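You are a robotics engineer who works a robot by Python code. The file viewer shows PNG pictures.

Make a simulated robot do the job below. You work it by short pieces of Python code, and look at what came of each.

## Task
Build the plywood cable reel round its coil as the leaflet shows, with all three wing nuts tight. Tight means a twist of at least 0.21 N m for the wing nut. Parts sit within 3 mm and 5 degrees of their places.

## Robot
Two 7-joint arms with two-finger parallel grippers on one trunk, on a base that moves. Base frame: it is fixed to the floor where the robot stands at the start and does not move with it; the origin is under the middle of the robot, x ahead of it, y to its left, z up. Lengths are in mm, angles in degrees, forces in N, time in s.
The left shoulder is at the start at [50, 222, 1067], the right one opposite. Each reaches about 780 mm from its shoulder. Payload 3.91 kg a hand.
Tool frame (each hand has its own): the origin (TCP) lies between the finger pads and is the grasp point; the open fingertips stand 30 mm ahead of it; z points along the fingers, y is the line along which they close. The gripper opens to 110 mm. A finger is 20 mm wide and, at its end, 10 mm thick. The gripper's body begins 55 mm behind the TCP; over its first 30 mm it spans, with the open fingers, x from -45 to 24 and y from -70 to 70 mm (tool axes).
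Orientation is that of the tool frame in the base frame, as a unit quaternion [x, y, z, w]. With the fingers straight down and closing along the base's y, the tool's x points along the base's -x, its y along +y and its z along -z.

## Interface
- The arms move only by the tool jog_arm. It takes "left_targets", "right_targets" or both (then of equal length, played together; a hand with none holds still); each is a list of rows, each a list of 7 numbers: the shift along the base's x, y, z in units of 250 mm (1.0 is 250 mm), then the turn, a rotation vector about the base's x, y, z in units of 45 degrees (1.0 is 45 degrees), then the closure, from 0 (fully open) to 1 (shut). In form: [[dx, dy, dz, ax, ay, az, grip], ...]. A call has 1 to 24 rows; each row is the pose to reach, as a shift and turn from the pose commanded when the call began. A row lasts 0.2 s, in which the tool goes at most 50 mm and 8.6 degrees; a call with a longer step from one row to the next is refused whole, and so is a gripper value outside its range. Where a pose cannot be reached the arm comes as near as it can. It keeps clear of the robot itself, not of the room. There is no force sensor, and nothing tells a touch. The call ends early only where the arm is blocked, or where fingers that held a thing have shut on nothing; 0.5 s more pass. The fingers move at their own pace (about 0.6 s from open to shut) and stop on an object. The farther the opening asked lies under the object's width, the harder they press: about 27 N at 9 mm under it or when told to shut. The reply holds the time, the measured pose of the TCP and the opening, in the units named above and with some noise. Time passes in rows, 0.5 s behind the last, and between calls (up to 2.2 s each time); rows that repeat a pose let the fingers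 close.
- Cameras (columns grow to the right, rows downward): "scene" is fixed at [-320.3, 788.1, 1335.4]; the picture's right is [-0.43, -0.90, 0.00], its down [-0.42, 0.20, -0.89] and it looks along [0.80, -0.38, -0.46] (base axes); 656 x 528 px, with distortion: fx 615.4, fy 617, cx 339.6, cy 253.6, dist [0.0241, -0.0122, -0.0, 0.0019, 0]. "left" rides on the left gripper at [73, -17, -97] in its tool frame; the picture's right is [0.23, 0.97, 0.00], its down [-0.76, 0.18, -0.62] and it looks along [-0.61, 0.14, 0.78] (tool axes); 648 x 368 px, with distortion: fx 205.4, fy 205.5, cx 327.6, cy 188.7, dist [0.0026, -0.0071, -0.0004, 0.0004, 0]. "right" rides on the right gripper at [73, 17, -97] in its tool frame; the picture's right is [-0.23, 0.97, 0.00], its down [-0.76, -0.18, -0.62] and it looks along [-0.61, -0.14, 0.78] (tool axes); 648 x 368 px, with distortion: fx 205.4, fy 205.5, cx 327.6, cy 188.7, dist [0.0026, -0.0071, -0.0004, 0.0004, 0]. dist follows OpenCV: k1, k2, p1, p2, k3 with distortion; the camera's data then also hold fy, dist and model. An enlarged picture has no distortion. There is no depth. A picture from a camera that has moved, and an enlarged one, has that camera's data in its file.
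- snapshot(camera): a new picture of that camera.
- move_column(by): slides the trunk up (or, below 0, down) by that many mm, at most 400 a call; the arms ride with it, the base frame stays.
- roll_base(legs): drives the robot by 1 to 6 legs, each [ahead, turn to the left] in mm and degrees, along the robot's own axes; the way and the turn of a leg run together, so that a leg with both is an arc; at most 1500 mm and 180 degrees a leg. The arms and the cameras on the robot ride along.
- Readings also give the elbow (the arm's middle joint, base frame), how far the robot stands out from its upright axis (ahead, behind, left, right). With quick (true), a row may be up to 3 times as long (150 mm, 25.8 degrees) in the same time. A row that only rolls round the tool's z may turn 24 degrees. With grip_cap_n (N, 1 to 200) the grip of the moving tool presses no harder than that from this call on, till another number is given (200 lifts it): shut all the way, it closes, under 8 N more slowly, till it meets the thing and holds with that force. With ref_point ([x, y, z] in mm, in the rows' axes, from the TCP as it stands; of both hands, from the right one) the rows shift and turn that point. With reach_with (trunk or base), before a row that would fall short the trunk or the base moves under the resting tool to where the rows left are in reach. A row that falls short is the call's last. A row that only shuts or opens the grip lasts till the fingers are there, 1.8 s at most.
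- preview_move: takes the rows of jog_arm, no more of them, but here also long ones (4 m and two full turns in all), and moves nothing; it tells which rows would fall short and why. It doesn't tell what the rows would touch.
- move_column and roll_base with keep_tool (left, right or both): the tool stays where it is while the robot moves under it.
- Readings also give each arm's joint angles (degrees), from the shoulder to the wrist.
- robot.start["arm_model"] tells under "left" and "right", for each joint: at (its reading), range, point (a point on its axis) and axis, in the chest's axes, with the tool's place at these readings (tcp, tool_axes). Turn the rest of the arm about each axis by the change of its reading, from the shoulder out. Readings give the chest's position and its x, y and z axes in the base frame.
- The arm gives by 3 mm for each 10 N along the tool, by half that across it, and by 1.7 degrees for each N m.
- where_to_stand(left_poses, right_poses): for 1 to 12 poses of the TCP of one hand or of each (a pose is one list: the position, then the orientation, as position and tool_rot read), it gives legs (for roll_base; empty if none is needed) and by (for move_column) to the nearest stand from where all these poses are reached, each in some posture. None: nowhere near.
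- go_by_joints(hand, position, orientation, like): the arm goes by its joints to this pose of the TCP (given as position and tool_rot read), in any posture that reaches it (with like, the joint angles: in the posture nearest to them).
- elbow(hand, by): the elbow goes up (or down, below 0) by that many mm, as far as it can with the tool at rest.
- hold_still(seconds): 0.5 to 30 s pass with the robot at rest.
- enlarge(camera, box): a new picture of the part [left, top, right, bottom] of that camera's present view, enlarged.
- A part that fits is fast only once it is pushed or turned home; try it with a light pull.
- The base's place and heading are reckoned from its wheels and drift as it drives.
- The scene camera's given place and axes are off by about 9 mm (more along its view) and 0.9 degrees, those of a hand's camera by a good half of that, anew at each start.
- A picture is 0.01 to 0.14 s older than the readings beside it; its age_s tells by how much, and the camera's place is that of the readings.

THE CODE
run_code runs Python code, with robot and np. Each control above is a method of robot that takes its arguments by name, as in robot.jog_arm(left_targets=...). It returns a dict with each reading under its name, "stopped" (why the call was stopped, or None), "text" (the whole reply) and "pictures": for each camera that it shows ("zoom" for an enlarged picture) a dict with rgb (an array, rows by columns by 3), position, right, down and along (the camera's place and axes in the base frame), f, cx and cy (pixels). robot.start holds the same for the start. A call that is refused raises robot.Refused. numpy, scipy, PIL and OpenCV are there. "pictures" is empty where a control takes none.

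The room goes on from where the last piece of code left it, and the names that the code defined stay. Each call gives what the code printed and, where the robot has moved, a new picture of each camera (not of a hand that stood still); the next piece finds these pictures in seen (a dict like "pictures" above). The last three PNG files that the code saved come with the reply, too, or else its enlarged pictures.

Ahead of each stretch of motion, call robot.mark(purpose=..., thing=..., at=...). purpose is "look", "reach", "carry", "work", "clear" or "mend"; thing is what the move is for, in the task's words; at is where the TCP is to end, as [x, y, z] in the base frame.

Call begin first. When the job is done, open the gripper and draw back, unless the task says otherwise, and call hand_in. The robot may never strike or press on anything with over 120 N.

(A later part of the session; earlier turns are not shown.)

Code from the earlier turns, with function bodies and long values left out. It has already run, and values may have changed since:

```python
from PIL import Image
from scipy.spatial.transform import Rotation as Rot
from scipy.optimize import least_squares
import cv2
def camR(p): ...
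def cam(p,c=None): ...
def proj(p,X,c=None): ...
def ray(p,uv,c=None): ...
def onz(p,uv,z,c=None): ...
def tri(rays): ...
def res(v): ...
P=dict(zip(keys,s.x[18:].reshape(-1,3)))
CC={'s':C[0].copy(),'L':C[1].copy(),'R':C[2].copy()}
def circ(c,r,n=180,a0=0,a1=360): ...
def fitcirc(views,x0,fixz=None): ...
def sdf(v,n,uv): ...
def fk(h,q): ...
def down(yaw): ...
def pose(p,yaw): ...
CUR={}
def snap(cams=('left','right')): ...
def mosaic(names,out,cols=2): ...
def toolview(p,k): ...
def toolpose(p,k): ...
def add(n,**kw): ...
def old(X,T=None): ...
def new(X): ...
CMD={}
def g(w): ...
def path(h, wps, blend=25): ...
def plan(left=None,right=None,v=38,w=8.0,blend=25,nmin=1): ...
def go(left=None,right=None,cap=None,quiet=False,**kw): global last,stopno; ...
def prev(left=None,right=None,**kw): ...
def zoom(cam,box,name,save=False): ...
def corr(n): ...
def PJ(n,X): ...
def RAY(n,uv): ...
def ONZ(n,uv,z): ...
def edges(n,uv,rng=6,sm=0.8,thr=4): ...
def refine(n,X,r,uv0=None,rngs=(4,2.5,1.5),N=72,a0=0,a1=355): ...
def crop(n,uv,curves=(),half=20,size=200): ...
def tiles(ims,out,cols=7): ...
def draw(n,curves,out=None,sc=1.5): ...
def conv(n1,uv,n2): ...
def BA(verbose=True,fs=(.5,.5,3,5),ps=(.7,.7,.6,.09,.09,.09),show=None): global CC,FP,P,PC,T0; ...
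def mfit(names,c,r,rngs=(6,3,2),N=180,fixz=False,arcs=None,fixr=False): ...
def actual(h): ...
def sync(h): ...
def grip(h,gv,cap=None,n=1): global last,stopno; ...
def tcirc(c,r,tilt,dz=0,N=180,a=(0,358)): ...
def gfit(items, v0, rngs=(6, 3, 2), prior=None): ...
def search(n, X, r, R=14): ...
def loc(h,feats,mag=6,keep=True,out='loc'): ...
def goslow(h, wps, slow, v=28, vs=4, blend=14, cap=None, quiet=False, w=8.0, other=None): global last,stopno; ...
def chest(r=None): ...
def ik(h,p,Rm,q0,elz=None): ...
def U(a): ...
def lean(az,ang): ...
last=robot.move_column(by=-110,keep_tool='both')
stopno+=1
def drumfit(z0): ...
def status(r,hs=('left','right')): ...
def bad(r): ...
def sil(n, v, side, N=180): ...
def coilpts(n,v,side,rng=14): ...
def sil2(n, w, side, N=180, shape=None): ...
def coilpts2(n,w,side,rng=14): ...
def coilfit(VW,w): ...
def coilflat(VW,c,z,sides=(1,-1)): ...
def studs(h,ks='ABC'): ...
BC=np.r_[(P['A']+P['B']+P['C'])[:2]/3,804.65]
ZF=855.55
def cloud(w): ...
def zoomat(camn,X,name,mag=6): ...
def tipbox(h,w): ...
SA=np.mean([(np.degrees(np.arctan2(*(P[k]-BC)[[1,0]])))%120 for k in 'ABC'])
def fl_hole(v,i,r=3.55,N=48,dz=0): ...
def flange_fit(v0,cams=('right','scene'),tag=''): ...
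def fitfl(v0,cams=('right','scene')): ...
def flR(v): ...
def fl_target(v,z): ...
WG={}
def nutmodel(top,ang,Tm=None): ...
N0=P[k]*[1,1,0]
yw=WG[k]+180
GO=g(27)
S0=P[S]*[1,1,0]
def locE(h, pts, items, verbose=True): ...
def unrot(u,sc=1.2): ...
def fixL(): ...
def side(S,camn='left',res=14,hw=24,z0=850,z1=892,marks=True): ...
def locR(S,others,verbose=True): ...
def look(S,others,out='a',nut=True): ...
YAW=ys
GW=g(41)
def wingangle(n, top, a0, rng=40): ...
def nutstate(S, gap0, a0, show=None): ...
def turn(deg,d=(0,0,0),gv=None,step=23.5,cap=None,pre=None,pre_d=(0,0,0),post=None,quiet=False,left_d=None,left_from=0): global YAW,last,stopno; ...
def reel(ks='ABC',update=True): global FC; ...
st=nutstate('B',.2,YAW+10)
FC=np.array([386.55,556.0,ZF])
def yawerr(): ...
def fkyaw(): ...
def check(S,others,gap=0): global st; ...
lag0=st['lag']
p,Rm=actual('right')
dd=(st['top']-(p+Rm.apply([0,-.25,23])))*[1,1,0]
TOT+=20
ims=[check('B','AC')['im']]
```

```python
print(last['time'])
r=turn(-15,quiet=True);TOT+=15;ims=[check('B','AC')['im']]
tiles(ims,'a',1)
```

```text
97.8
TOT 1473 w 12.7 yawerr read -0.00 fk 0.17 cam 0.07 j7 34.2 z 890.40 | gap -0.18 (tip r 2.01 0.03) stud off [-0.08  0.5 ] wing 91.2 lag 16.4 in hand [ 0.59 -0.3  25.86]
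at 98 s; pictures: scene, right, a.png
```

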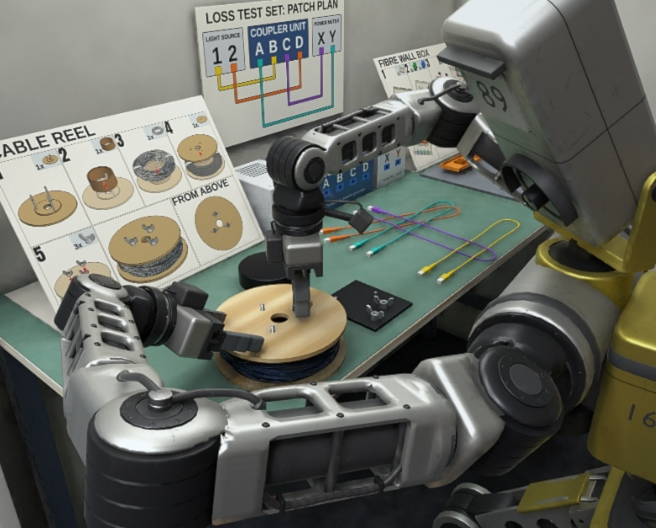

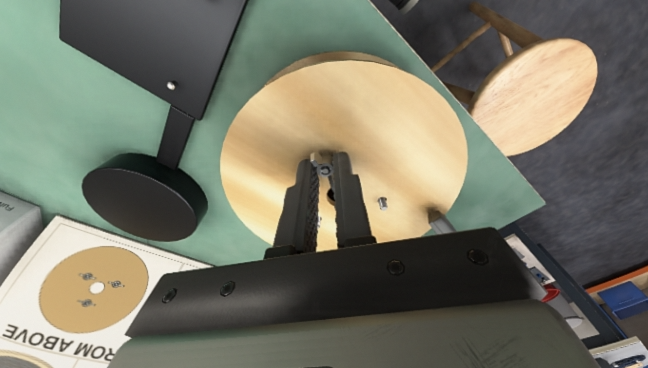

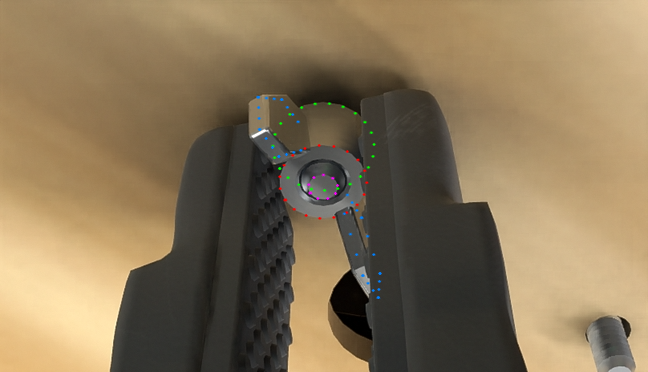

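```python
ims=[]
for d in (15,12):
    r=turn(-d,quiet=True);TOT+=d;ims.append(check('B','AC')['im'])
    if bad(r) or (yawerr()+fkyaw())/2>.42 or last['right_width']>13.4:break
tiles(ims,'a',2);reel('AC',False)
```

```text
TOT 1488 w 12.7 yawerr read 0.02 fk 0.01 cam 0.08 j7 48.1 z 890.56 | gap -0.21 (tip r 2.00 0.02) stud off [-0.09  0.41] wing 82.0 lag 22.2 in hand [ 0.75 -0.29 26.01]
TOT 1500 w 12.7 yawerr read 0.07 fk 0.13 cam 0.06 j7 59.6 z 890.62 | gap -0.23 (tip r 2.01 0.02) stud off [-0.07  0.41] wing 71.2 lag 23.4 in hand [ 0.7  -0.3  26.06]
 scene A [-0.13  0.03] 1.97 0.03 True
 scene C [0.   0.26] 1.99 0.03 True
 flange [-0.35 -0.06  0.  ] 0.24 hole [-0.43 -0.06  0.  ] 0.24
at 99 s; pictures: scene, right, a.png
```

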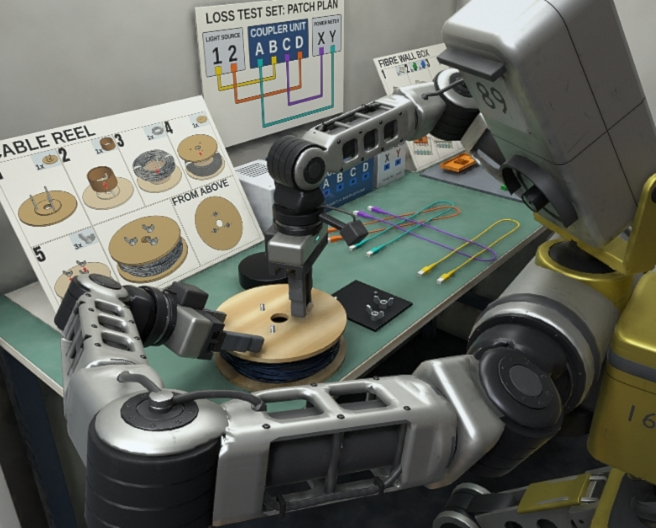

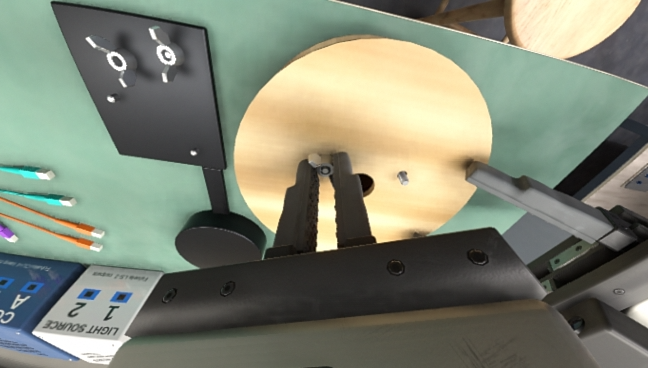

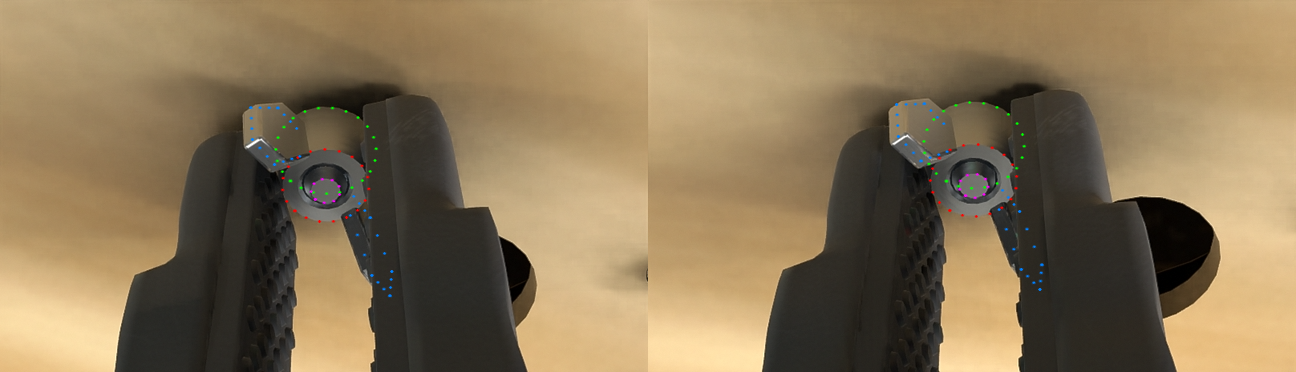

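```python
def check(S,others,gap=0,lagc=15):
    global st
    snap(('right',));p,Rm=locR(S,others,verbose=False)
    print(f'TOT {TOT} w {last["right_width"]} yawerr read {yawerr():.2f} fk {fkyaw():.2f} cam {(Rm*CMD["right"][1].inv()).as_rotvec(degrees=True)[2]:.2f} j7 {last["right_joint angles"][6]} z {p[2]:.2f}',end=' | ')
    st=nutstate(S,gap,YAW+lagc);return st
ims=[]
for d in (20,20):
    r=turn(-d,(0,0,-.3),quiet=True);TOT+=d;ims.append(check('B','AC',-.3)['im'])
    if bad(r) or (yawerr()+fkyaw())/2>.35 or last['right_width']>13.2 or st['lag']>28:break
tiles(ims,'a',2);reel('AC',False)
```

```text
TOT 1520 w 12.7 yawerr read 0.40 fk 0.31 cam 0.34 j7 77.8 z 890.46 | gap -0.29 (tip r 2.02 0.01) stud off [0.04 0.31] wing 53.0 lag 24.9 in hand [ 0.46 -0.33 26.21]
 scene A [-0.13  0.01] 1.97 0.04 True
 scene C [0.   0.26] 1.99 0.03 True
 flange [-0.36 -0.05  0.  ] 0.25 hole [-0.45 -0.08  0.  ] 0.23
at 100 s; pictures: scene, right, a.png
```

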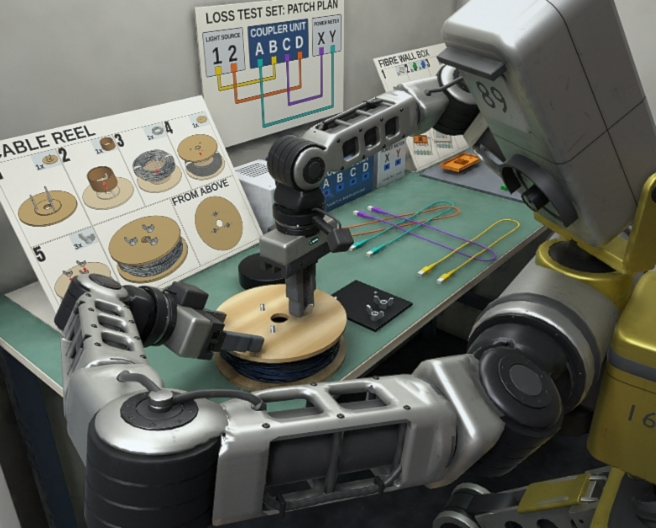

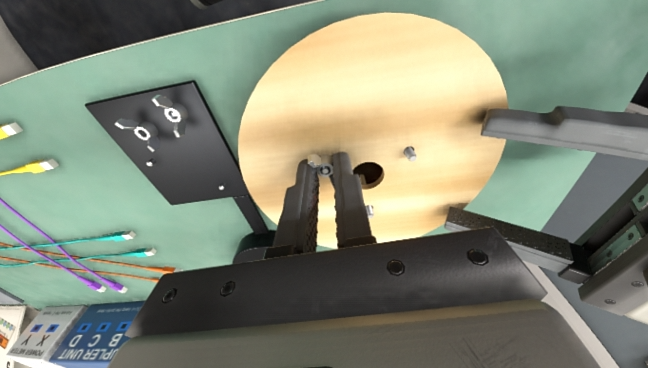

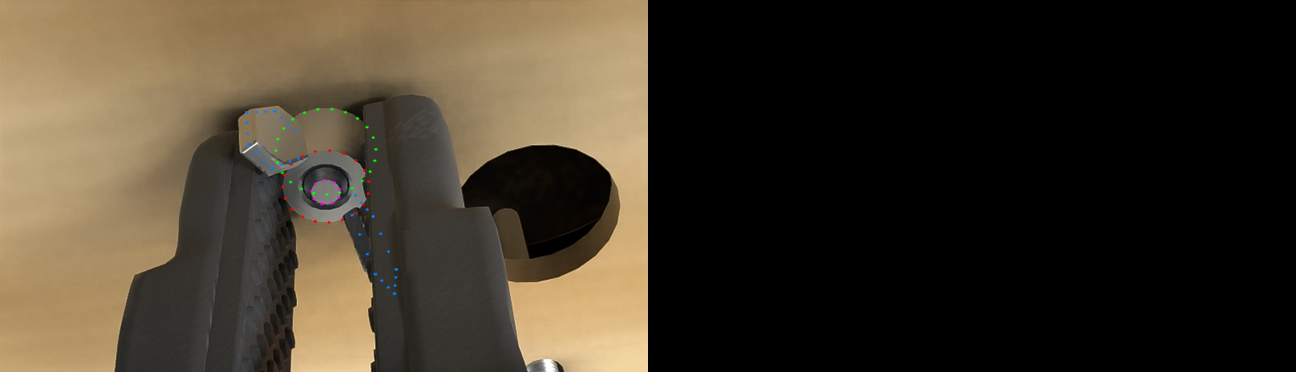

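```python
r=turn(-12,quiet=True);TOT+=12;check('B','AC',-.3,22)
def grab():
    o=[]
    for box in([0,0,216,123],[216,0,432,123],[432,0,648,123],[0,110,216,233],[432,110,648,233],[110,60,290,162],[370,60,550,162]):
        o.append(robot.enlarge(camera='right',box=box)['pictures']['zoom'])
    return o
def springback(A,B,c):
    # small camera motion from tracked features; depth from known planes, else left free
    L=[]
    for a,b in zip(A,B):
        ga,gb=[cv2.cvtColor(np.ascontiguousarray(x['rgb']),cv2.COLOR_RGB2GRAY) for x in(a,b)]
        p0=cv2.goodFeaturesToTrack(ga,60,.05,10,blockSize=7)
        if p0 is None:continue
        ev=cv2.cornerMinEigenVal(ga,7);p1,s,e=cv2.calcOpticalFlowPyrLK(ga,gb,p0,None,winSize=(17,17),maxLevel=2)
        p2,s2,_=cv2.calcOpticalFlowPyrLK(gb,ga,p1,None,winSize=(17,17),maxLevel=2)
        for u,v,w in zip(p0[:,0],p1[:,0],p2[:,0]):
            if np.linalg.norm(u-w)<.15 and ev[int(u[1]),int(u[0])]>4e-4 and np.linalg.norm(u-v)<25:
                t,d=ray(a,u,c)
                if d[2]>-.05:continue
                X=t+d*(ZF-t[2])/d[2]
                if np.linalg.norm((X-FC)[:2])>96:
                    X=t+d*(805-t[2])/d[2]
                    if X[:2]@[.912,.41]<465 or X[:2]@[-.41,.912]>595:X=t+d*(300-t[2])/d[2]
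                L.append((a,X,v))
    s=least_squares(lambda x:np.concatenate([proj(a,X,c+x)-v for a,X,v in L]),np.zeros(6),loss='cauchy',f_scale=.4)
    R,_=cam(A[0],c);print('springback rot',R@s.x[3:],'n',len(L),'med',np.median(np.abs(s.fun)).round(2));return (R@s.x[3:])[2]
def release(S,others):
    A=grab();c=CC['R']+PC[stopno,'R'];y0=(yawerr(),fkyaw());a0=st['a']
    grip('right',GW);B=grab();sb=springback(A,B,c);check(S,others,-.3,22)
    print('torque by camera %.2f N m; by readings %.2f; nut went back %.1f deg'%(-sb/1.7,(sum(y0)-yawerr()-fkyaw())/2/1.7,st['a']-a0))
release('B','AC');Image.fromarray(st['im']).save('a.png')
```

```text
TOT 1532 w 12.8 yawerr read 0.14 fk 0.27 cam 1.23 j7 88.6 z 890.58 | gap -0.32 (tip r 2.02 0.04) stud off [0.64 0.3 ] wing 42.7 lag 25.8 in hand [ 0.28 -0.31 26.33]
right t 101.2 pos [382.9, 522.9, 888.1] err [ 0.21 -0.92 -0.83] rerr [0.23 0.03 0.14] w 41.1 q [126.2, -0.8, -109.1, 84.3, 128.9, -77.7, 88.8] el [441.0, 242.0, 1128.7] chest 955.6
springback rot [ 0.08  0.46 -0.22] n 141 med 0.34
TOT 1532 w 41.1 yawerr read 0.14 fk 0.13 cam 0.06 j7 88.8 z 888.67 | gap -0.28 (tip r 2.00 0.01) stud off [0.14 0.32] wing 42.5 lag 26.7 in hand [-0.92 -1.57 24.42]
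torque by camera 0.13 N m; by readings 0.04; nut went back -0.2 deg
at 101 s; pictures: scene, right, a.png
```

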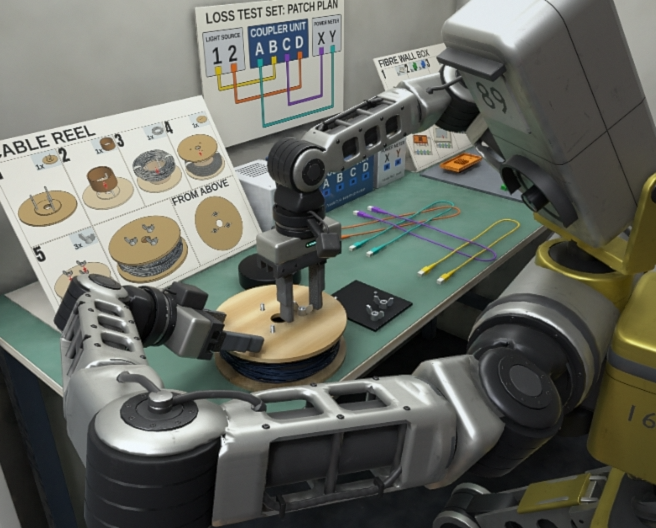

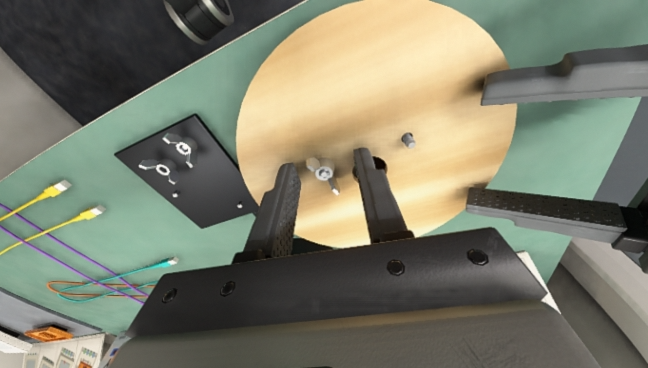

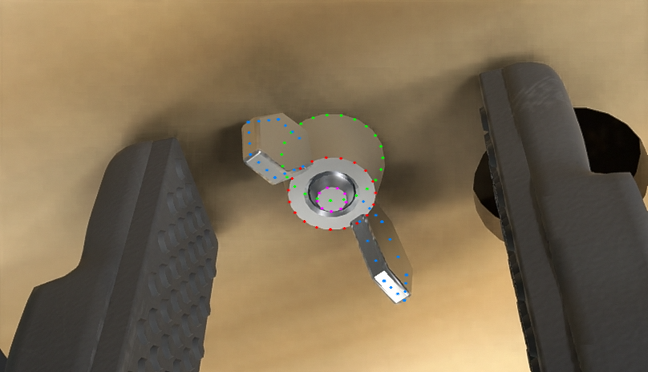

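```python
p,Rm=actual('right');dd=(st['top']-(p+Rm.apply([0,-.3,23])))*[1,1,0]*.85;print(dd)
goslow('right',None,(CMD['right'][0]+dd,CMD['right'][1],g(24)),vs=5,quiet=True)
grip('right',1,cap=12);check('B','AC',-.3,24);w0=last['right_width'];ims=[]
for d in (12,12,12):
    r=turn(-d,quiet=True);TOT+=d;ims.append(check('B','AC',-.3,26)['im'])
    if bad(r) or last['right_width']>14.3 or st['lag']>31:break
tiles(ims,'a',2);reel('AC',False)
```

```text
[ 1.05 -0.82 -0.  ]
right t 102.9 pos [382.7, 522.3, 889.0] err [-1.03 -0.69  0.07] rerr [ 0.13 -0.1   0.01] w 14.2 q [126.1, -0.5, -109.1, 84.4, 128.7, -77.6, 88.9] el [439.8, 243.2, 1128.5] chest 955.7
TOT 1532 w 14.2 yawerr read 0.01 fk -0.10 cam -0.03 j7 88.9 z 888.77 | gap -0.31 (tip r 2.02 0.03) stud off [0.17 0.28] wing 41.7 lag 26.0 in hand [ 0.02 -0.35 24.52]
TOT 1544 w 14.3 yawerr read 0.40 fk 0.41 cam 0.42 j7 99.8 z 888.67 | gap -0.29 (tip r 2.01 0.01) stud off [0.02 0.27] wing 34.7 lag 30.6 in hand [-0.23 -0.41 24.42]
TOT 1556 w 14.3 yawerr read 0.36 fk 0.50 cam 1.53 j7 110.3 z 888.77 | gap -0.30 (tip r 2.01 0.03) stud off [0.63 0.21] wing 24.0 lag 30.7 in hand [-0.35 -0.37 24.52]
TOT 1568 w 14.3 yawerr read 0.57 fk 0.49 cam 1.29 j7 121.2 z 888.68 | gap -0.35 (tip r 2.02 0.03) stud off [0.38 0.12] wing 12.0 lag 31.0 in hand [-0.28 -0.38 24.43]
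 scene A [-0.18  0.02] 1.97 0.03 True
 scene C [-0.03  0.39] 1.97 0.02 True
 flange [-0.51  0.01  0.  ] 0.25 hole [-0.59 -0.02  0.  ] 0.24
at 105 s; pictures: scene, right, a.png
```

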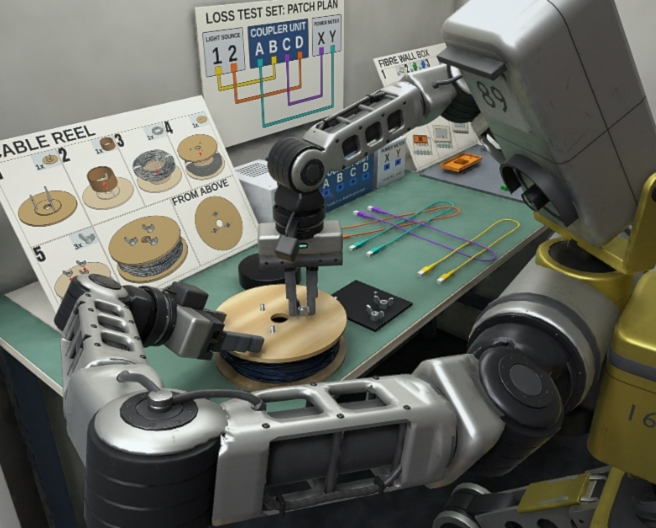

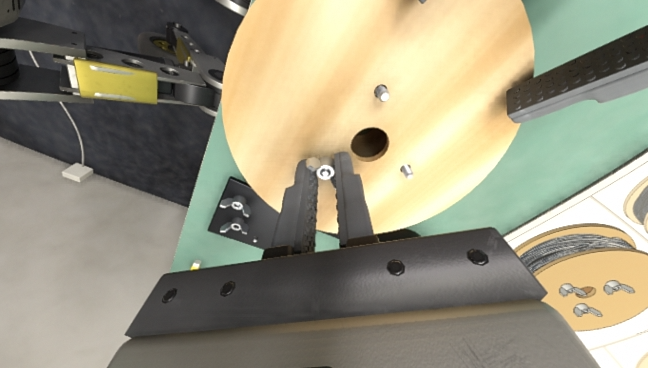

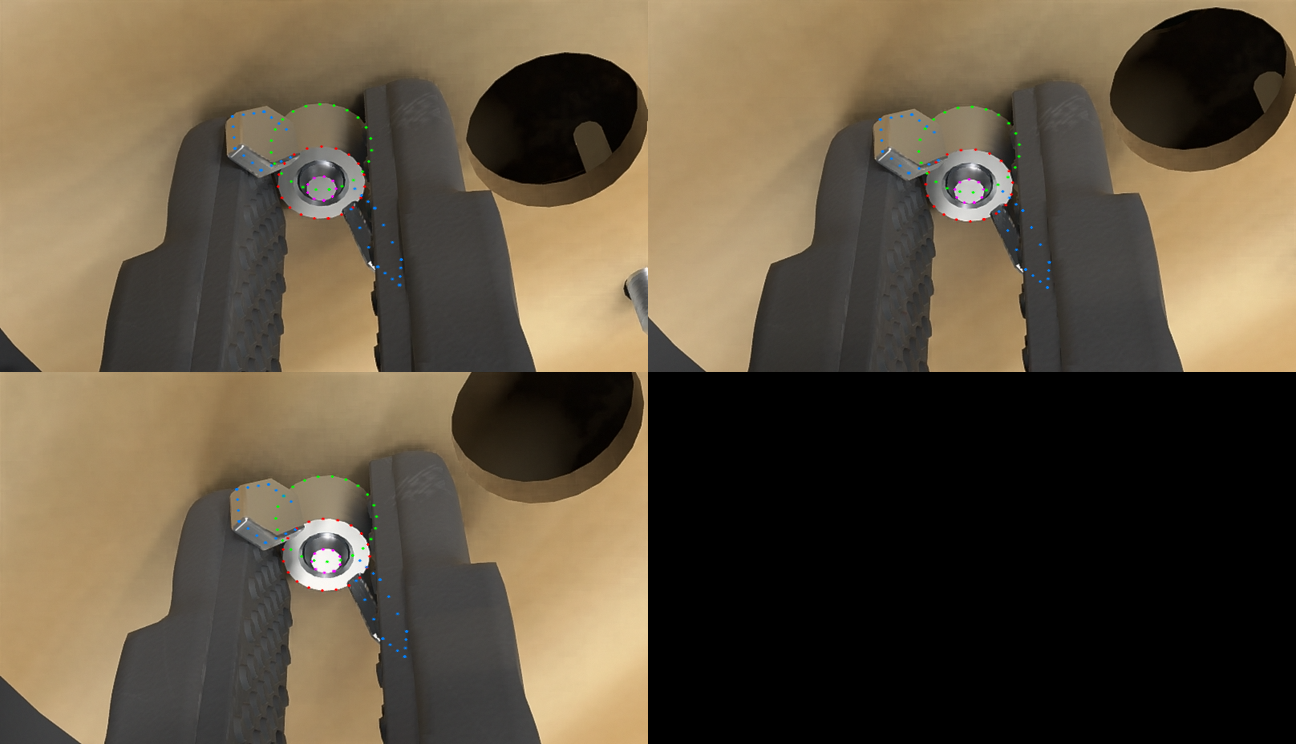

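```python
release('B','AC')
print(last['right_joint angles'])
```

```text
right t 105.1 pos [385.6, 522.1, 889.1] err [ 1.87 -0.89  0.17] rerr [-0.04 -0.23 -0.12] w 40.4 q [130.3, -2.4, -114.4, 84.2, 134.6, -74.3, 121.5] el [424.1, 246.5, 1141.1] chest 956.5
springback rot [ 0.1   0.09 -0.62] n 142 med 0.45
TOT 1568 w 40.4 yawerr read -0.12 fk -0.05 cam -0.14 j7 121.5 z 888.82 | gap -0.33 (tip r 2.02 0.03) stud off [0.05 0.3 ] wing 11.7 lag 32.1 in hand [ 1.   -1.07 24.57]
torque by camera 0.36 N m; by readings 0.37; nut went back -0.2 deg
[130.3, -2.4, -114.4, 84.2, 134.6, -74.3, 121.5]
at 105 s; pictures: scene, right, 639_zoom.png, 640_zoom.png, 641_zoom.png
```

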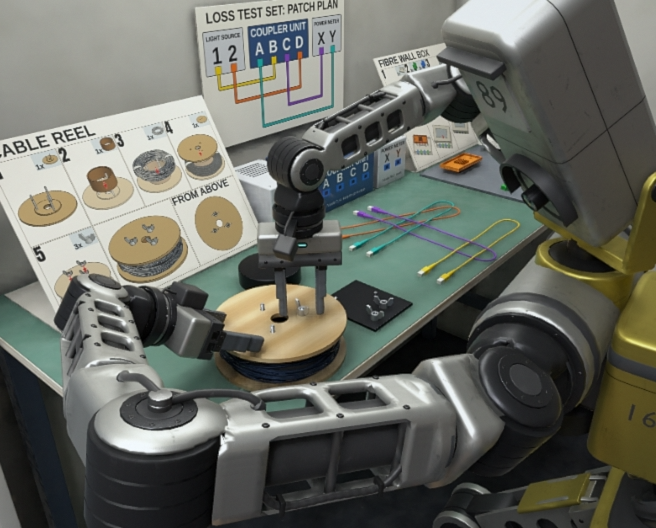

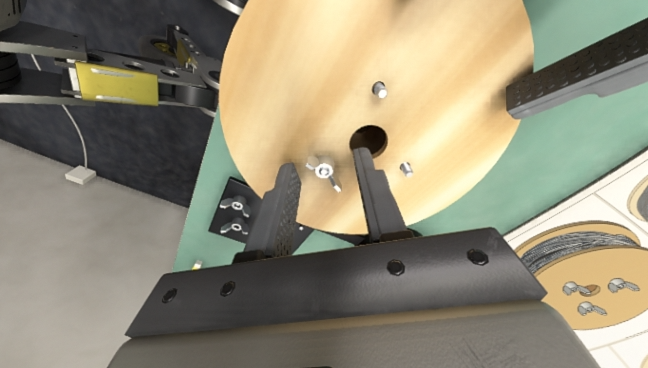

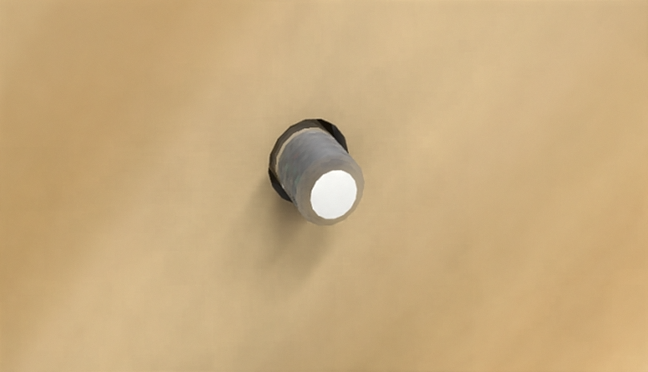

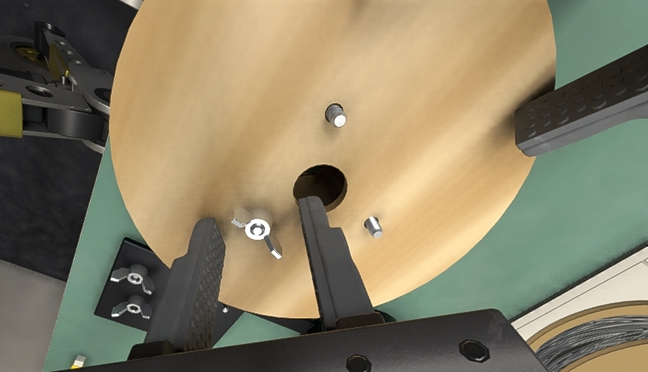

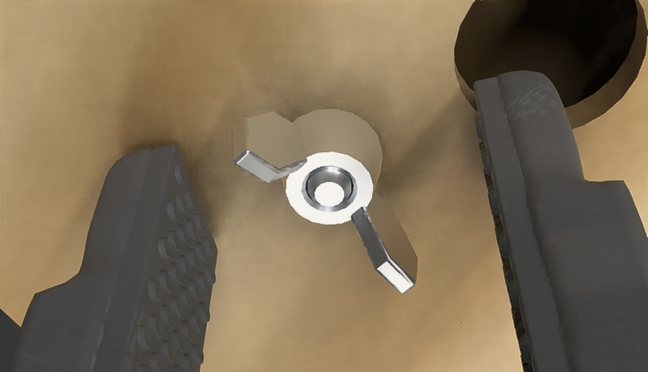

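```python
o=reel('ABC')
for k in o:P[k]=o[k]-[.05,.18,0]
RES={'B':dict(wing=st['a']%180,gap=st['gap'])}
def approach_nut(k,others):
    global YAW,yw,N0
    c0=CMD['right'][0].copy();N0=P[k]*[1,1,0];yw=WG[k]+2
    WP=[(c0+[0,0,34],down(YAW),GW),(N0*.8+c0*[.2,.2,0]+[0,0,912],down(yw-10),GO),(N0+[0,0,860],down(yw),GO)]
    out,_=plan(right=WP,blend=10,w=8.5,v=32);t=robot.preview_move(**out)['text'];print(t)
    assert 'every row' in t
    robot.mark(purpose='reach',thing='wing nut',at=list(map(float,N0+[0,0,837])))
    go(right=WP,blend=10,w=8.5,v=32,cap=200);YAW=yw
    snap(('right','scene'));loc('right',others,out='loc',keep=False)
    n=f'R{stopno}n';zoomat('right',P[k],n,4);a=wingangle(n,P[k],yw,15);print('wing',a);draw(n,nutmodel(P[k],a),'a',1.2)
approach_nut('n3',['n3','n2','A','C'])
```

```text
scene A [-0.19  0.02] 1.97 0.03 True
 scene B [-0.21  0.2 ] 2.14 0.21 False
 scene C [-0.04  0.41] 1.97 0.02 True
 flange [-0.51 -0.01  0.  ] 0.25 hole [-0.59 -0.03  0.  ] 0.24
every row is in reach
right t 107.3 pos [395.0, 394.8, 859.5] err [-0.86 -1.15 -0.5 ] rerr [-0.03  0.11 -0.11] w 25.9 q [128.7, 22.5, -111.2, 115.6, 121.6, -72.3, 85.9] el [483.9, 130.9, 1129.6] chest 955.8
loc right ['n3', 'C'] pc [ 0.22  0.1  -0.09  0.01  0.    0.08] maxres 0.7 actual [395.19 395.42 860.09] -cmd [-0.67 -0.53  0.09] [ 0.08  0.21 -0.11]
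wing 25.26224078237782
at 107 s; pictures: scene, right, loc.png, a.png
```

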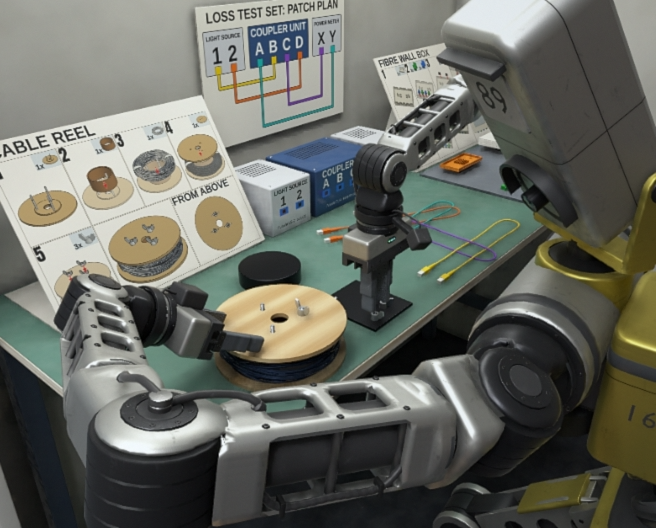

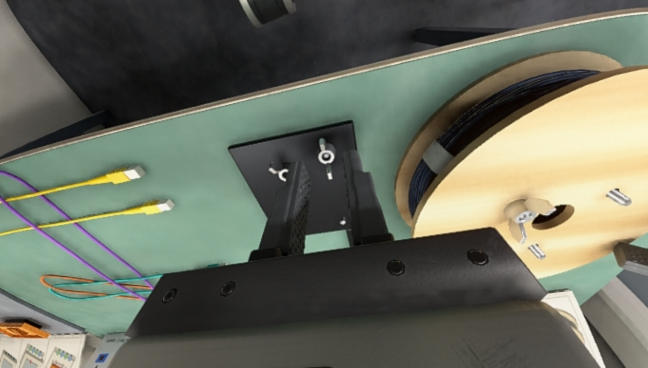

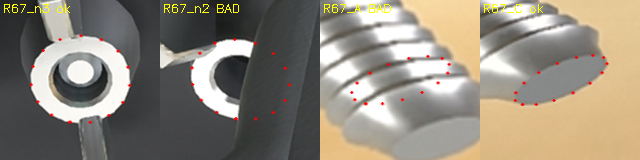

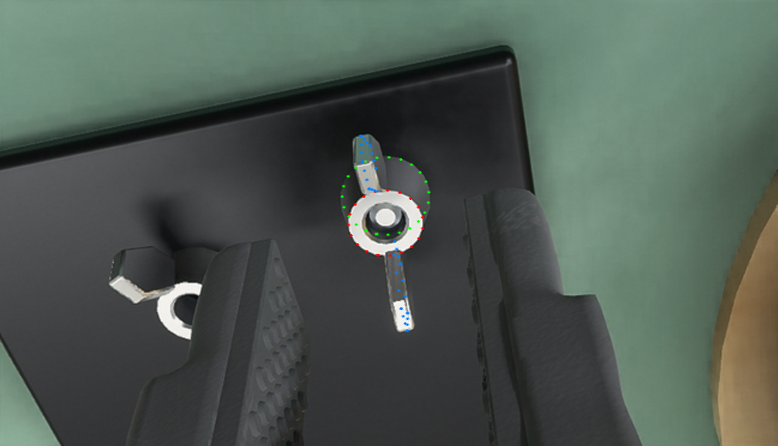

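```python
def pick_carry(k,S,yaw_s,others):
    global YAW,S0
    sync('right')
    goslow('right',[(N0+[0,0,848],down(yw),GO)],(N0+[0,0,837.3],down(yw),GO),vs=5.5)
    snap(('right',));p,Rm=loc('right',[k],out=None,keep=False)
    assert np.linalg.norm((p-N0)[:2])<1.6 and abs(p[2]-837.3)<1.5
    r=grip('right',1,cap=200);assert 12<r['right_width']<15
    S0=P[S]*[1,1,0]
    WP=[(N0+[0,0,868],down(yw),1),(N0*.8+S0*.2+[0,0,922],down(yw+20),1),(S0*.93+N0*.07+[0,0,922],down(yaw_s-3),1),(S0+[0,0,904],down(yaw_s),1)]
    out,_=plan(right=WP,blend=10,v=27);t=robot.preview_move(**out)['text'];print(t);assert 'every row' in t
    robot.mark(purpose='carry',thing='wing nut',at=list(map(float,S0+[0,0,892])))
    r=go(right=WP,blend=10,v=27);YAW=yaw_s
def align(S,others,out='a'):
    snap(('left','right','scene'));p,Rm=locR(S,others)
    n=f'R{stopno}n';top=p+Rm.apply([0,0,23.3]);zoomat('right',top,n,4);u=refine(n,top,6,search(n,top,6,16))
    print('nut',u[1]-P[S],np.round(u[2:],2),'in hand',Rm.inv().apply(u[1]-p))
    a=side(S,res=12,marks=False);b=draw(n,nutmodel(u[1],YAW)+[circ(P[S]*[1,1,0]+[0,0,ZF],3,12)],sc=1);b=cv2.resize(b,(int(b.shape[1]*a.shape[0]/b.shape[0]),a.shape[0]))
    Image.fromarray(np.hstack([a,b])).save(out+'.png')
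    zoomat('scene',top,'s_n',8);draw('s_n',nutmodel(u[1],YAW)+[circ(P[S],2,8)],'b',1)
    return u[1]
pick_carry('n3','A',95,'C')
top=align('A','C')
```

```text
sync right [395.19 395.42 860.09] [-0.67 -0.53  0.09] [ 0.08  0.21 -0.11]
right t 108.3 pos [396.7, 396.5, 836.7] err [ 0.84  0.55 -0.6 ] rerr [-0.14  0.09 -0.11] w 25.9 q [127.0, 21.2, -114.0, 116.8, 118.7, -68.6, 87.2] el [485.1, 140.0, 1124.7] chest 958.0
loc right ['n3'] pc [-0.09 -0.36 -0.03  0.01 -0.   -0.  ] maxres 0.4 actual [395.85 396.91 835.27] -cmd [-0.01  0.96 -2.03] [ 0.   0.1 -0.2]
Traceback (most recent call last):
  File "code78", line 22, in <module>
    pick_carry('n3','A',95,'C')
    ~~~~~~~~~~^^^^^^^^^^^^^^^^^
  File "code78", line 7, in pick_carry
    assert np.linalg.norm((p-N0)[:2])<1.6 and abs(p[2]-837.3)<1.5
           ^^^^^^^^^^^^^^^^^^^^^^^^^^^^^^^^^^^^^^^^^^^^^^^^^^^^^^
AssertionError
at 108 s; pictures: scene, right, 658_zoom.png
```

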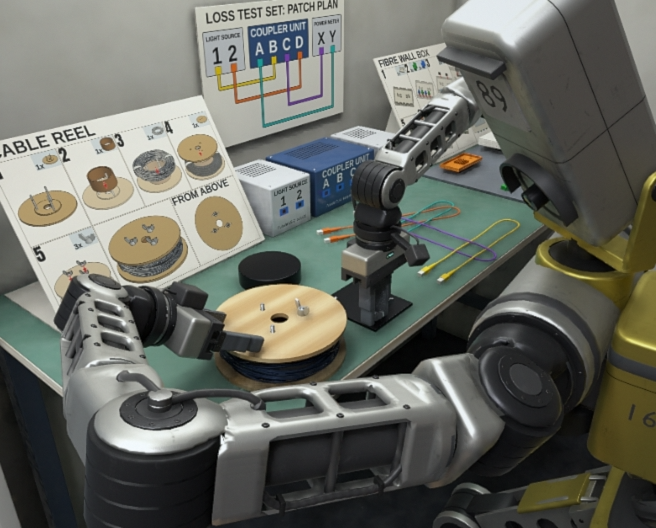

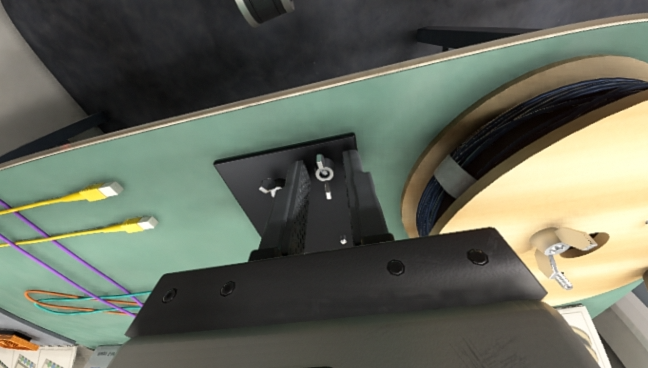

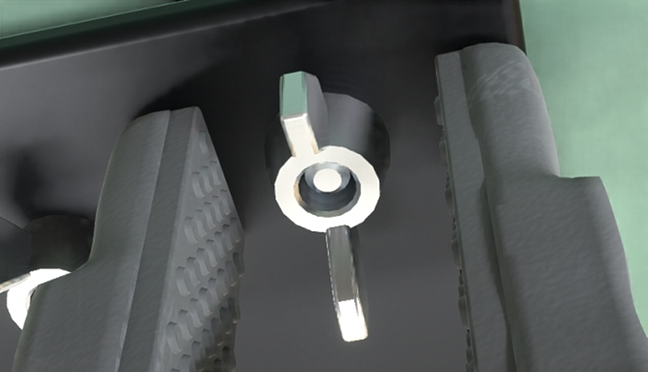

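```python
def locN(k):
    snap(('right','scene'));n=f'R{stopno}n';zoomat('right',P[k],n,4);u=refine(n,P[k],6,search(n,P[k],6,16))
    w=f'R{stopno}w';zoomat('right',FC+80*U(-75),w,1.8)
    return locE('right',[(n,P[k],u[0])],[(w,circ(FC,94.72,200)),(w,circ(BC+[.35,-.35,0],94.72,60,-130,-70))])
p,Rm=locN('n3')
zoomat('scene',P['n3'],'s_n',8);draw('s_n',tipbox('right',25.9),'a',1.2);
```

```text
locE right [ 0.13 -0.19 -1.25  0.02 -0.07 -0.03] res [-0.4 -0.2] actual [395.21 396.85 836.33] -cmd [-0.65  0.9  -0.97] [-0.07  0.09 -0.22]
at 108 s; pictures: a.png
```

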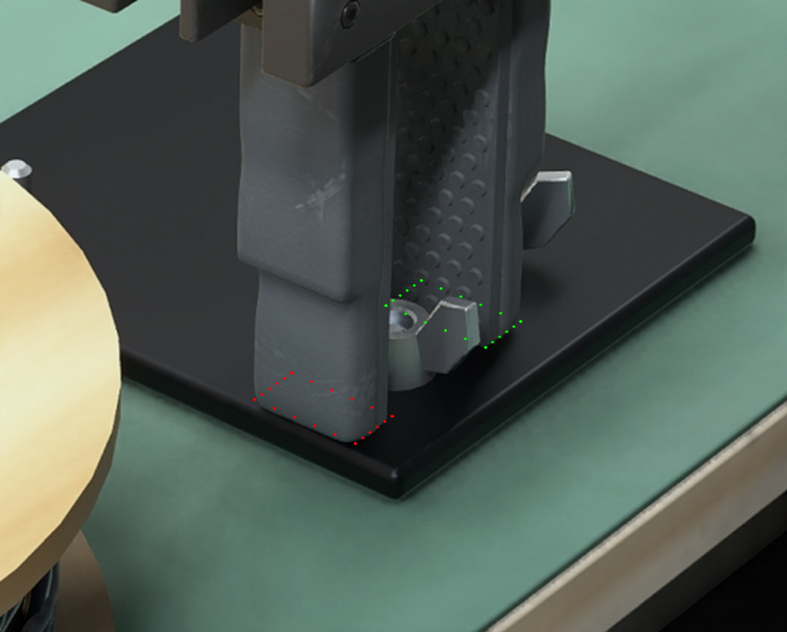

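```python
def close_shift(dd,cap=200,n=3):
    global last,stopno
    last=robot.jog_arm(right_targets=[[*map(float,np.array(dd)/250),0,0,0,1.0]]*n,grip_cap_n=cap);stopno+=1
    CMD['right'][0]=CMD['right'][0]+dd;CMD['right'][2]=1.0;status(last,('right',));return last
def carry(S,yaw_s):
    global YAW,S0
    S0=P[S]*[1,1,0];c0=CMD['right'][0]*[1,1,0]
    WP=[(c0+[0,0,868],down(yw),1),(N0*.8+S0*.2+[0,0,922],down(yw+20),1),(S0*.93+N0*.07+[0,0,922],down(yaw_s-3),1),(S0+[0,0,904],down(yaw_s),1)]
    out,_=plan(right=WP,blend=10,v=27);t=robot.preview_move(**out)['text'];print(t);assert 'every row' in t
    robot.mark(purpose='carry',thing='wing nut',at=list(map(float,S0+[0,0,892])))
    r=go(right=WP,blend=10,v=27);YAW=yaw_s
r=close_shift([.45,-.7,.5],n=2)
assert 12<r['right_width']<15
carry('A',95)
top=align('A','C')
```

```text
right t 109.1 pos [396.8, 395.7, 837.3] err [ 0.49  0.45 -0.5 ] rerr [-0.14  0.09 -0.11] w 13.9 q [127.1, 21.5, -113.9, 116.8, 118.8, -68.8, 87.1] el [487.2, 138.0, 1120.1] chest 958.0
every row is in reach
right t 112.0 pos [417.8, 568.5, 902.8] err [ 0.36 -1.2  -1.2 ] rerr [ 0.23  0.25 -0.22] w 13.9 q [114.3, -6.3, -97.8, 64.0, 116.4, -91.4, 4.3] el [445.1, 279.1, 1075.2] chest 957.7
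locE right [ 0.84  0.25 -1.17  0.06  0.08  0.05] res [-3.5 -5.4] actual [417.01 568.74 902.94] -cmd [-0.43 -0.96 -1.06] [ 0.16  0.19 -0.13]
nut [-0.41 -0.59 14.16] [ 6.    0.33 55.  ] in hand [-0.3  -0.12 23.3 ]
at 112 s; pictures: scene, right, a.png, b.png
```

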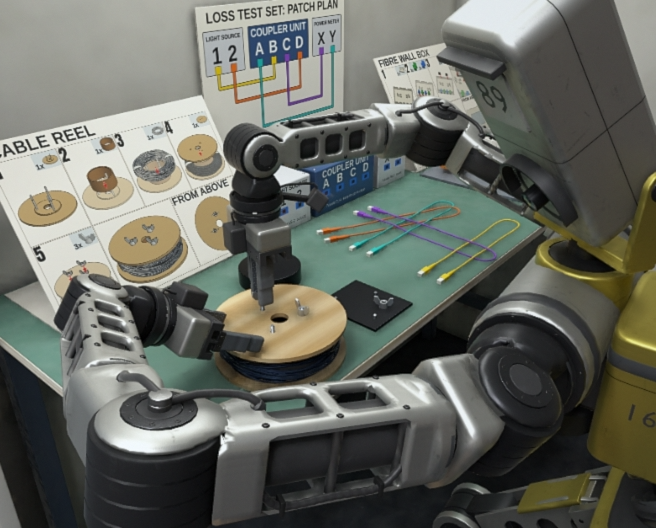

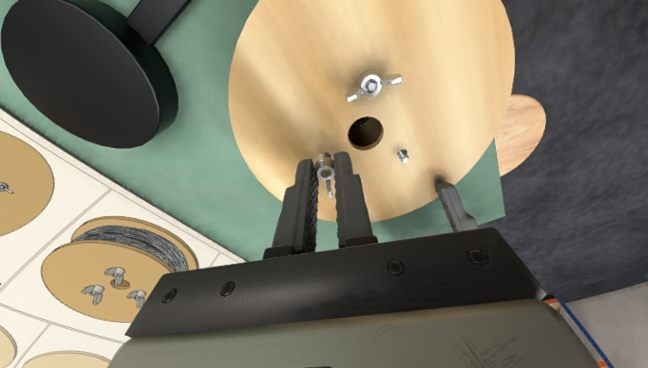

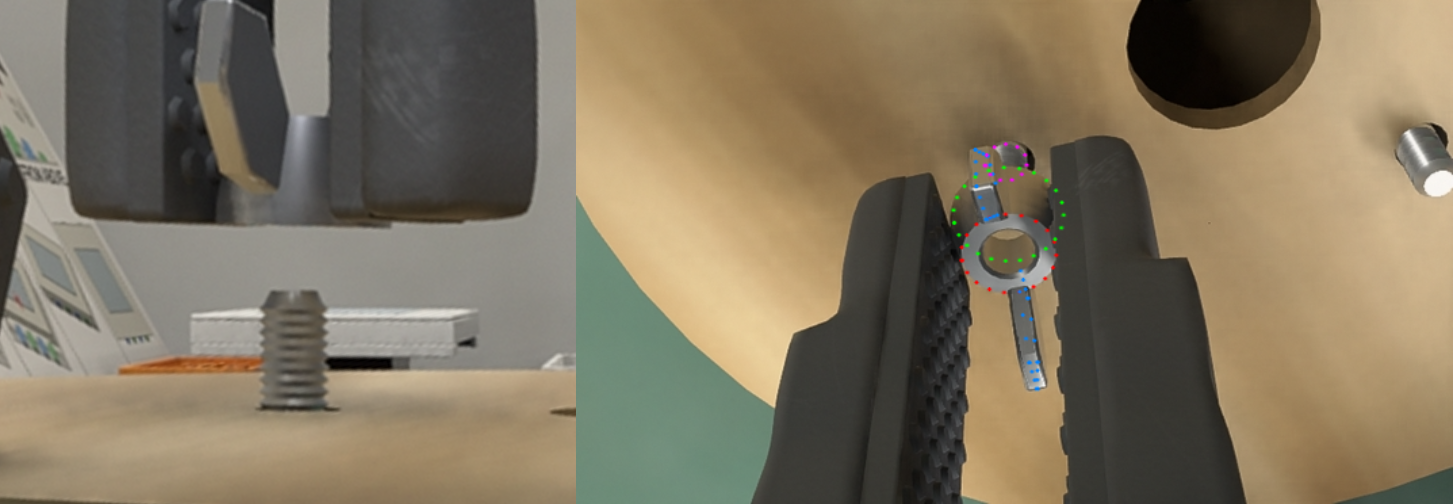

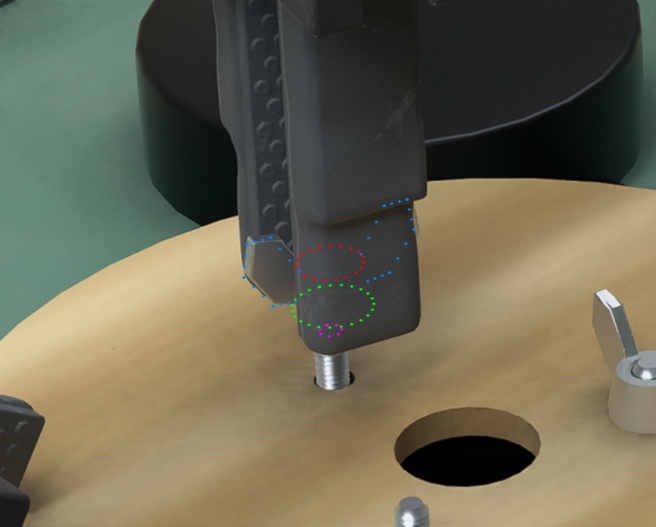

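```python
def rigid(o):
    global BC,SA
    off=dict(A=0,B=-120,C=120)
    s=least_squares(lambda v:np.concatenate([v[:2]+33.92*U(v[2]+off[k])[:2]-o[k][:2] for k in o]),[386,556,24.5]);print('reel',s.x,s.fun)
    for k in off:P[k]=np.r_[s.x[:2]+33.92*U(s.x[2]+off[k])[:2],865.47]
    BC=np.r_[s.x[:2],804.65];SA=s.x[2]
rigid({'A':P['A'],'C':P['C'],'B':P['B']+[-.26,.02,0]})
def locR(S,others,verbose=True):
    pts=[]
    for k in others:
        if not (20<proj(CUR['right'],P[k],CC['R'])[1]<225):continue
        n=f'R{stopno}_{k}';zoomat('right',P[k],n,6);sc=np.linalg.norm(PJ(n,circ(P[k],1,8))-PJ(n,P[k]),axis=1).max()
        if k in RES:X=np.r_[P[k][:2],ZF+9+RES[k]['gap']];rr=6
        else:X=P[k];rr=2
        u=refine(n,X,rr,search(n,X,rr,int(3.5*sc)),rngs=(2.5,1.5))
        if abs(u[2]-rr)<.13 and u[3]<.3:pts.append((n,X,u[0]))
    n=f'R{stopno}w';zoomat('right',FC,n,1.45)
    k=(stopno,'R');x=np.zeros(8);ps=np.array([.9,.9,.9,.11,.11,.11,.25,.25])
    cus=lambda x:[circ(FC+[x[6],x[7],0],94.72,120),circ(FC+[x[6],x[7],0],12.75,40)]
    for rng in (0,4,2):
        PC[k]=x[:6];E=[edges(n,PJ(n,cu),rng) for cu in cus(x)] if rng else []
        def f(x):
            PC[k]=x[:6];e=[((PJ(n,cu)-e[0])*e[1]).sum(1)[e[2]]/1.5 for cu,e in zip(cus(x),E)]+[(PJ(m,X)-u)/.5 for m,X,u in pts]
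            e=np.concatenate(e) if e else np.zeros(0)
            return np.r_[x/ps,np.sign(e)*1.5*np.sqrt(np.log1p((e/1.5)**2)) if rng else e]
        s=least_squares(f,x);x=s.x
    PC[k]=x[:6];p,Rm=actual('right')
    if verbose:print('locR',x,'res',np.round([PJ(m,X)-u for m,X,u in pts],1).ravel(),'actual',p,'-cmd',p-CMD['right'][0],(Rm*CMD['right'][1].inv()).as_rotvec(degrees=True))
    return p,Rm
top=align('A','BC')
d=P['A']-top;dz=(ZF+13)-top[2];print(d,dz)
assert np.linalg.norm(d[:2])<2
c0=CMD['right'][0].copy()
r=goslow('right',[(c0+[d[0]*.8,d[1]*.8,-2],down(YAW),1)],(c0+[d[0]*.8,d[1]*.8,dz-1.2],down(YAW),1),vs=2.7)
top=align('A','BC')
```

```text
reel [386.64 555.8   24.3 ] [ 0.11  0.06 -0.02 -0.09 -0.09  0.03]
locR [ 0.6  -0.05 -1.32  0.03  0.09 -0.01  0.25 -0.27] res [-0.   0.1 -0.1 -0.3] actual [417.19 568.42 902.9 ] -cmd [-0.26 -1.28 -1.1 ] [ 0.18  0.15 -0.07]
nut [-0.33 -0.97 14.13] [ 6.    0.29 55.  ] in hand [-0.3  -0.12 23.3 ]
[  0.33   0.97 -14.13] -11.045373146530778
right t 113.3 pos [416.4, 568.9, 892.4] err [-1.31 -1.57  0.65] rerr [ 0.07  0.25 -0.22] w 13.8 q [113.0, -6.5, -98.3, 64.3, 115.5, -90.5, 4.7] el [448.7, 286.8, 1066.7] chest 957.7
locR [-0.07 -0.24 -0.49  0.    0.03 -0.06  0.21 -0.35] res [-0.   0.1 -0.1 -0.8] actual [417.47 569.69 891.41] -cmd [-0.24 -0.78 -0.35] [ 0.01  0.27 -0.19]
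nut [0.16 0.21 2.64] [ 5.98  0.19 57.  ] in hand [-0.24 -0.37 23.3 ]
at 113 s; pictures: scene, right, a.png, b.png
```

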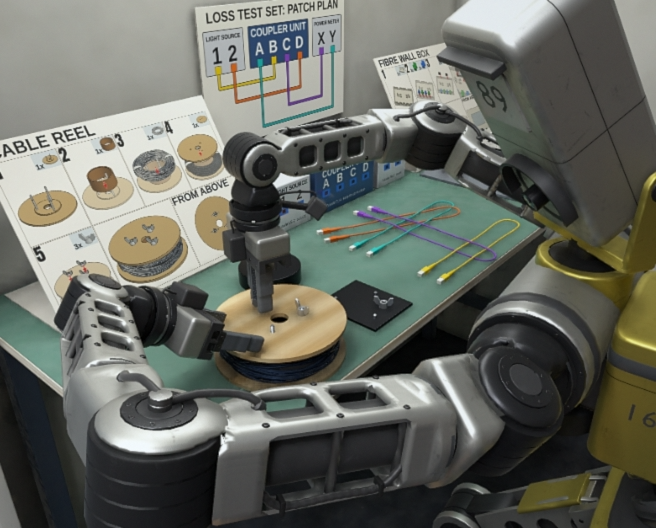

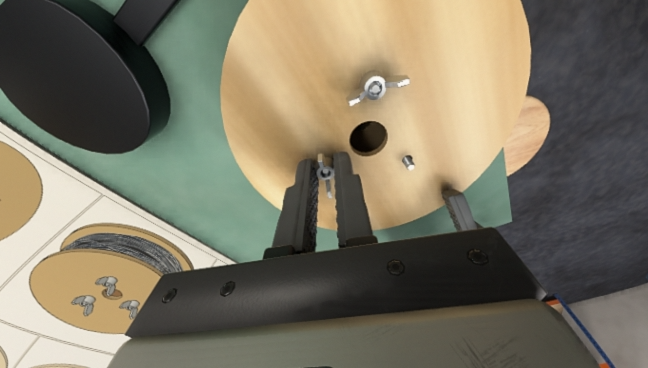

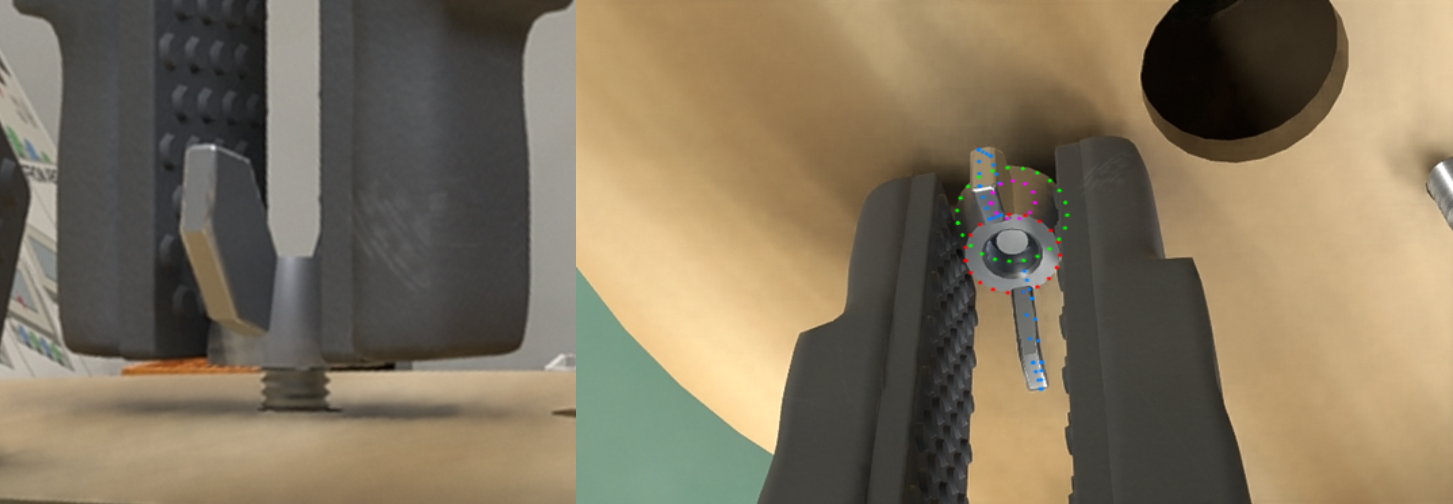

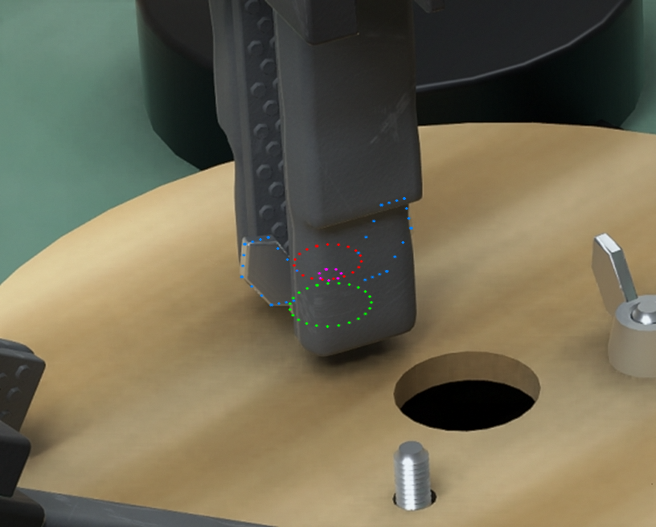

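```python
FC=FC+[.23,-.3,0]
TOT=0;check('A','BC',3.9,0)
print([l for l in last['text'].split('\n') if 'allow' in l])
def canturn(deg):
    n=int(np.ceil(abs(deg)/23.5));return 'every row' in robot.preview_move(right_targets=[[0,0,0,0,0,deg*i/n/45,CMD['right'][2]] for i in range(1,n+1)])['text']
print([(d,canturn(d)) for d in(-176,-180,-184,-188,-192)])
```

```text
TOT 0 w 13.8 yawerr read -0.22 fk -0.28 cam -0.19 j7 4.7 z 891.42 | gap 3.81 (tip r 2.01 0.13) stud off [0.1  0.03] wing 93.0 lag -1.8 in hand [-0.02 -0.29 22.97]
["right joints allow a turn about the tool's z of: [180.0, -180.0]"]
[(-176, True), (-180, True), (-184, True), (-188, True), (-192, True)]
at 113 s; pictures: scene, 699_zoom.png, 700_zoom.png, 701_zoom.png
```

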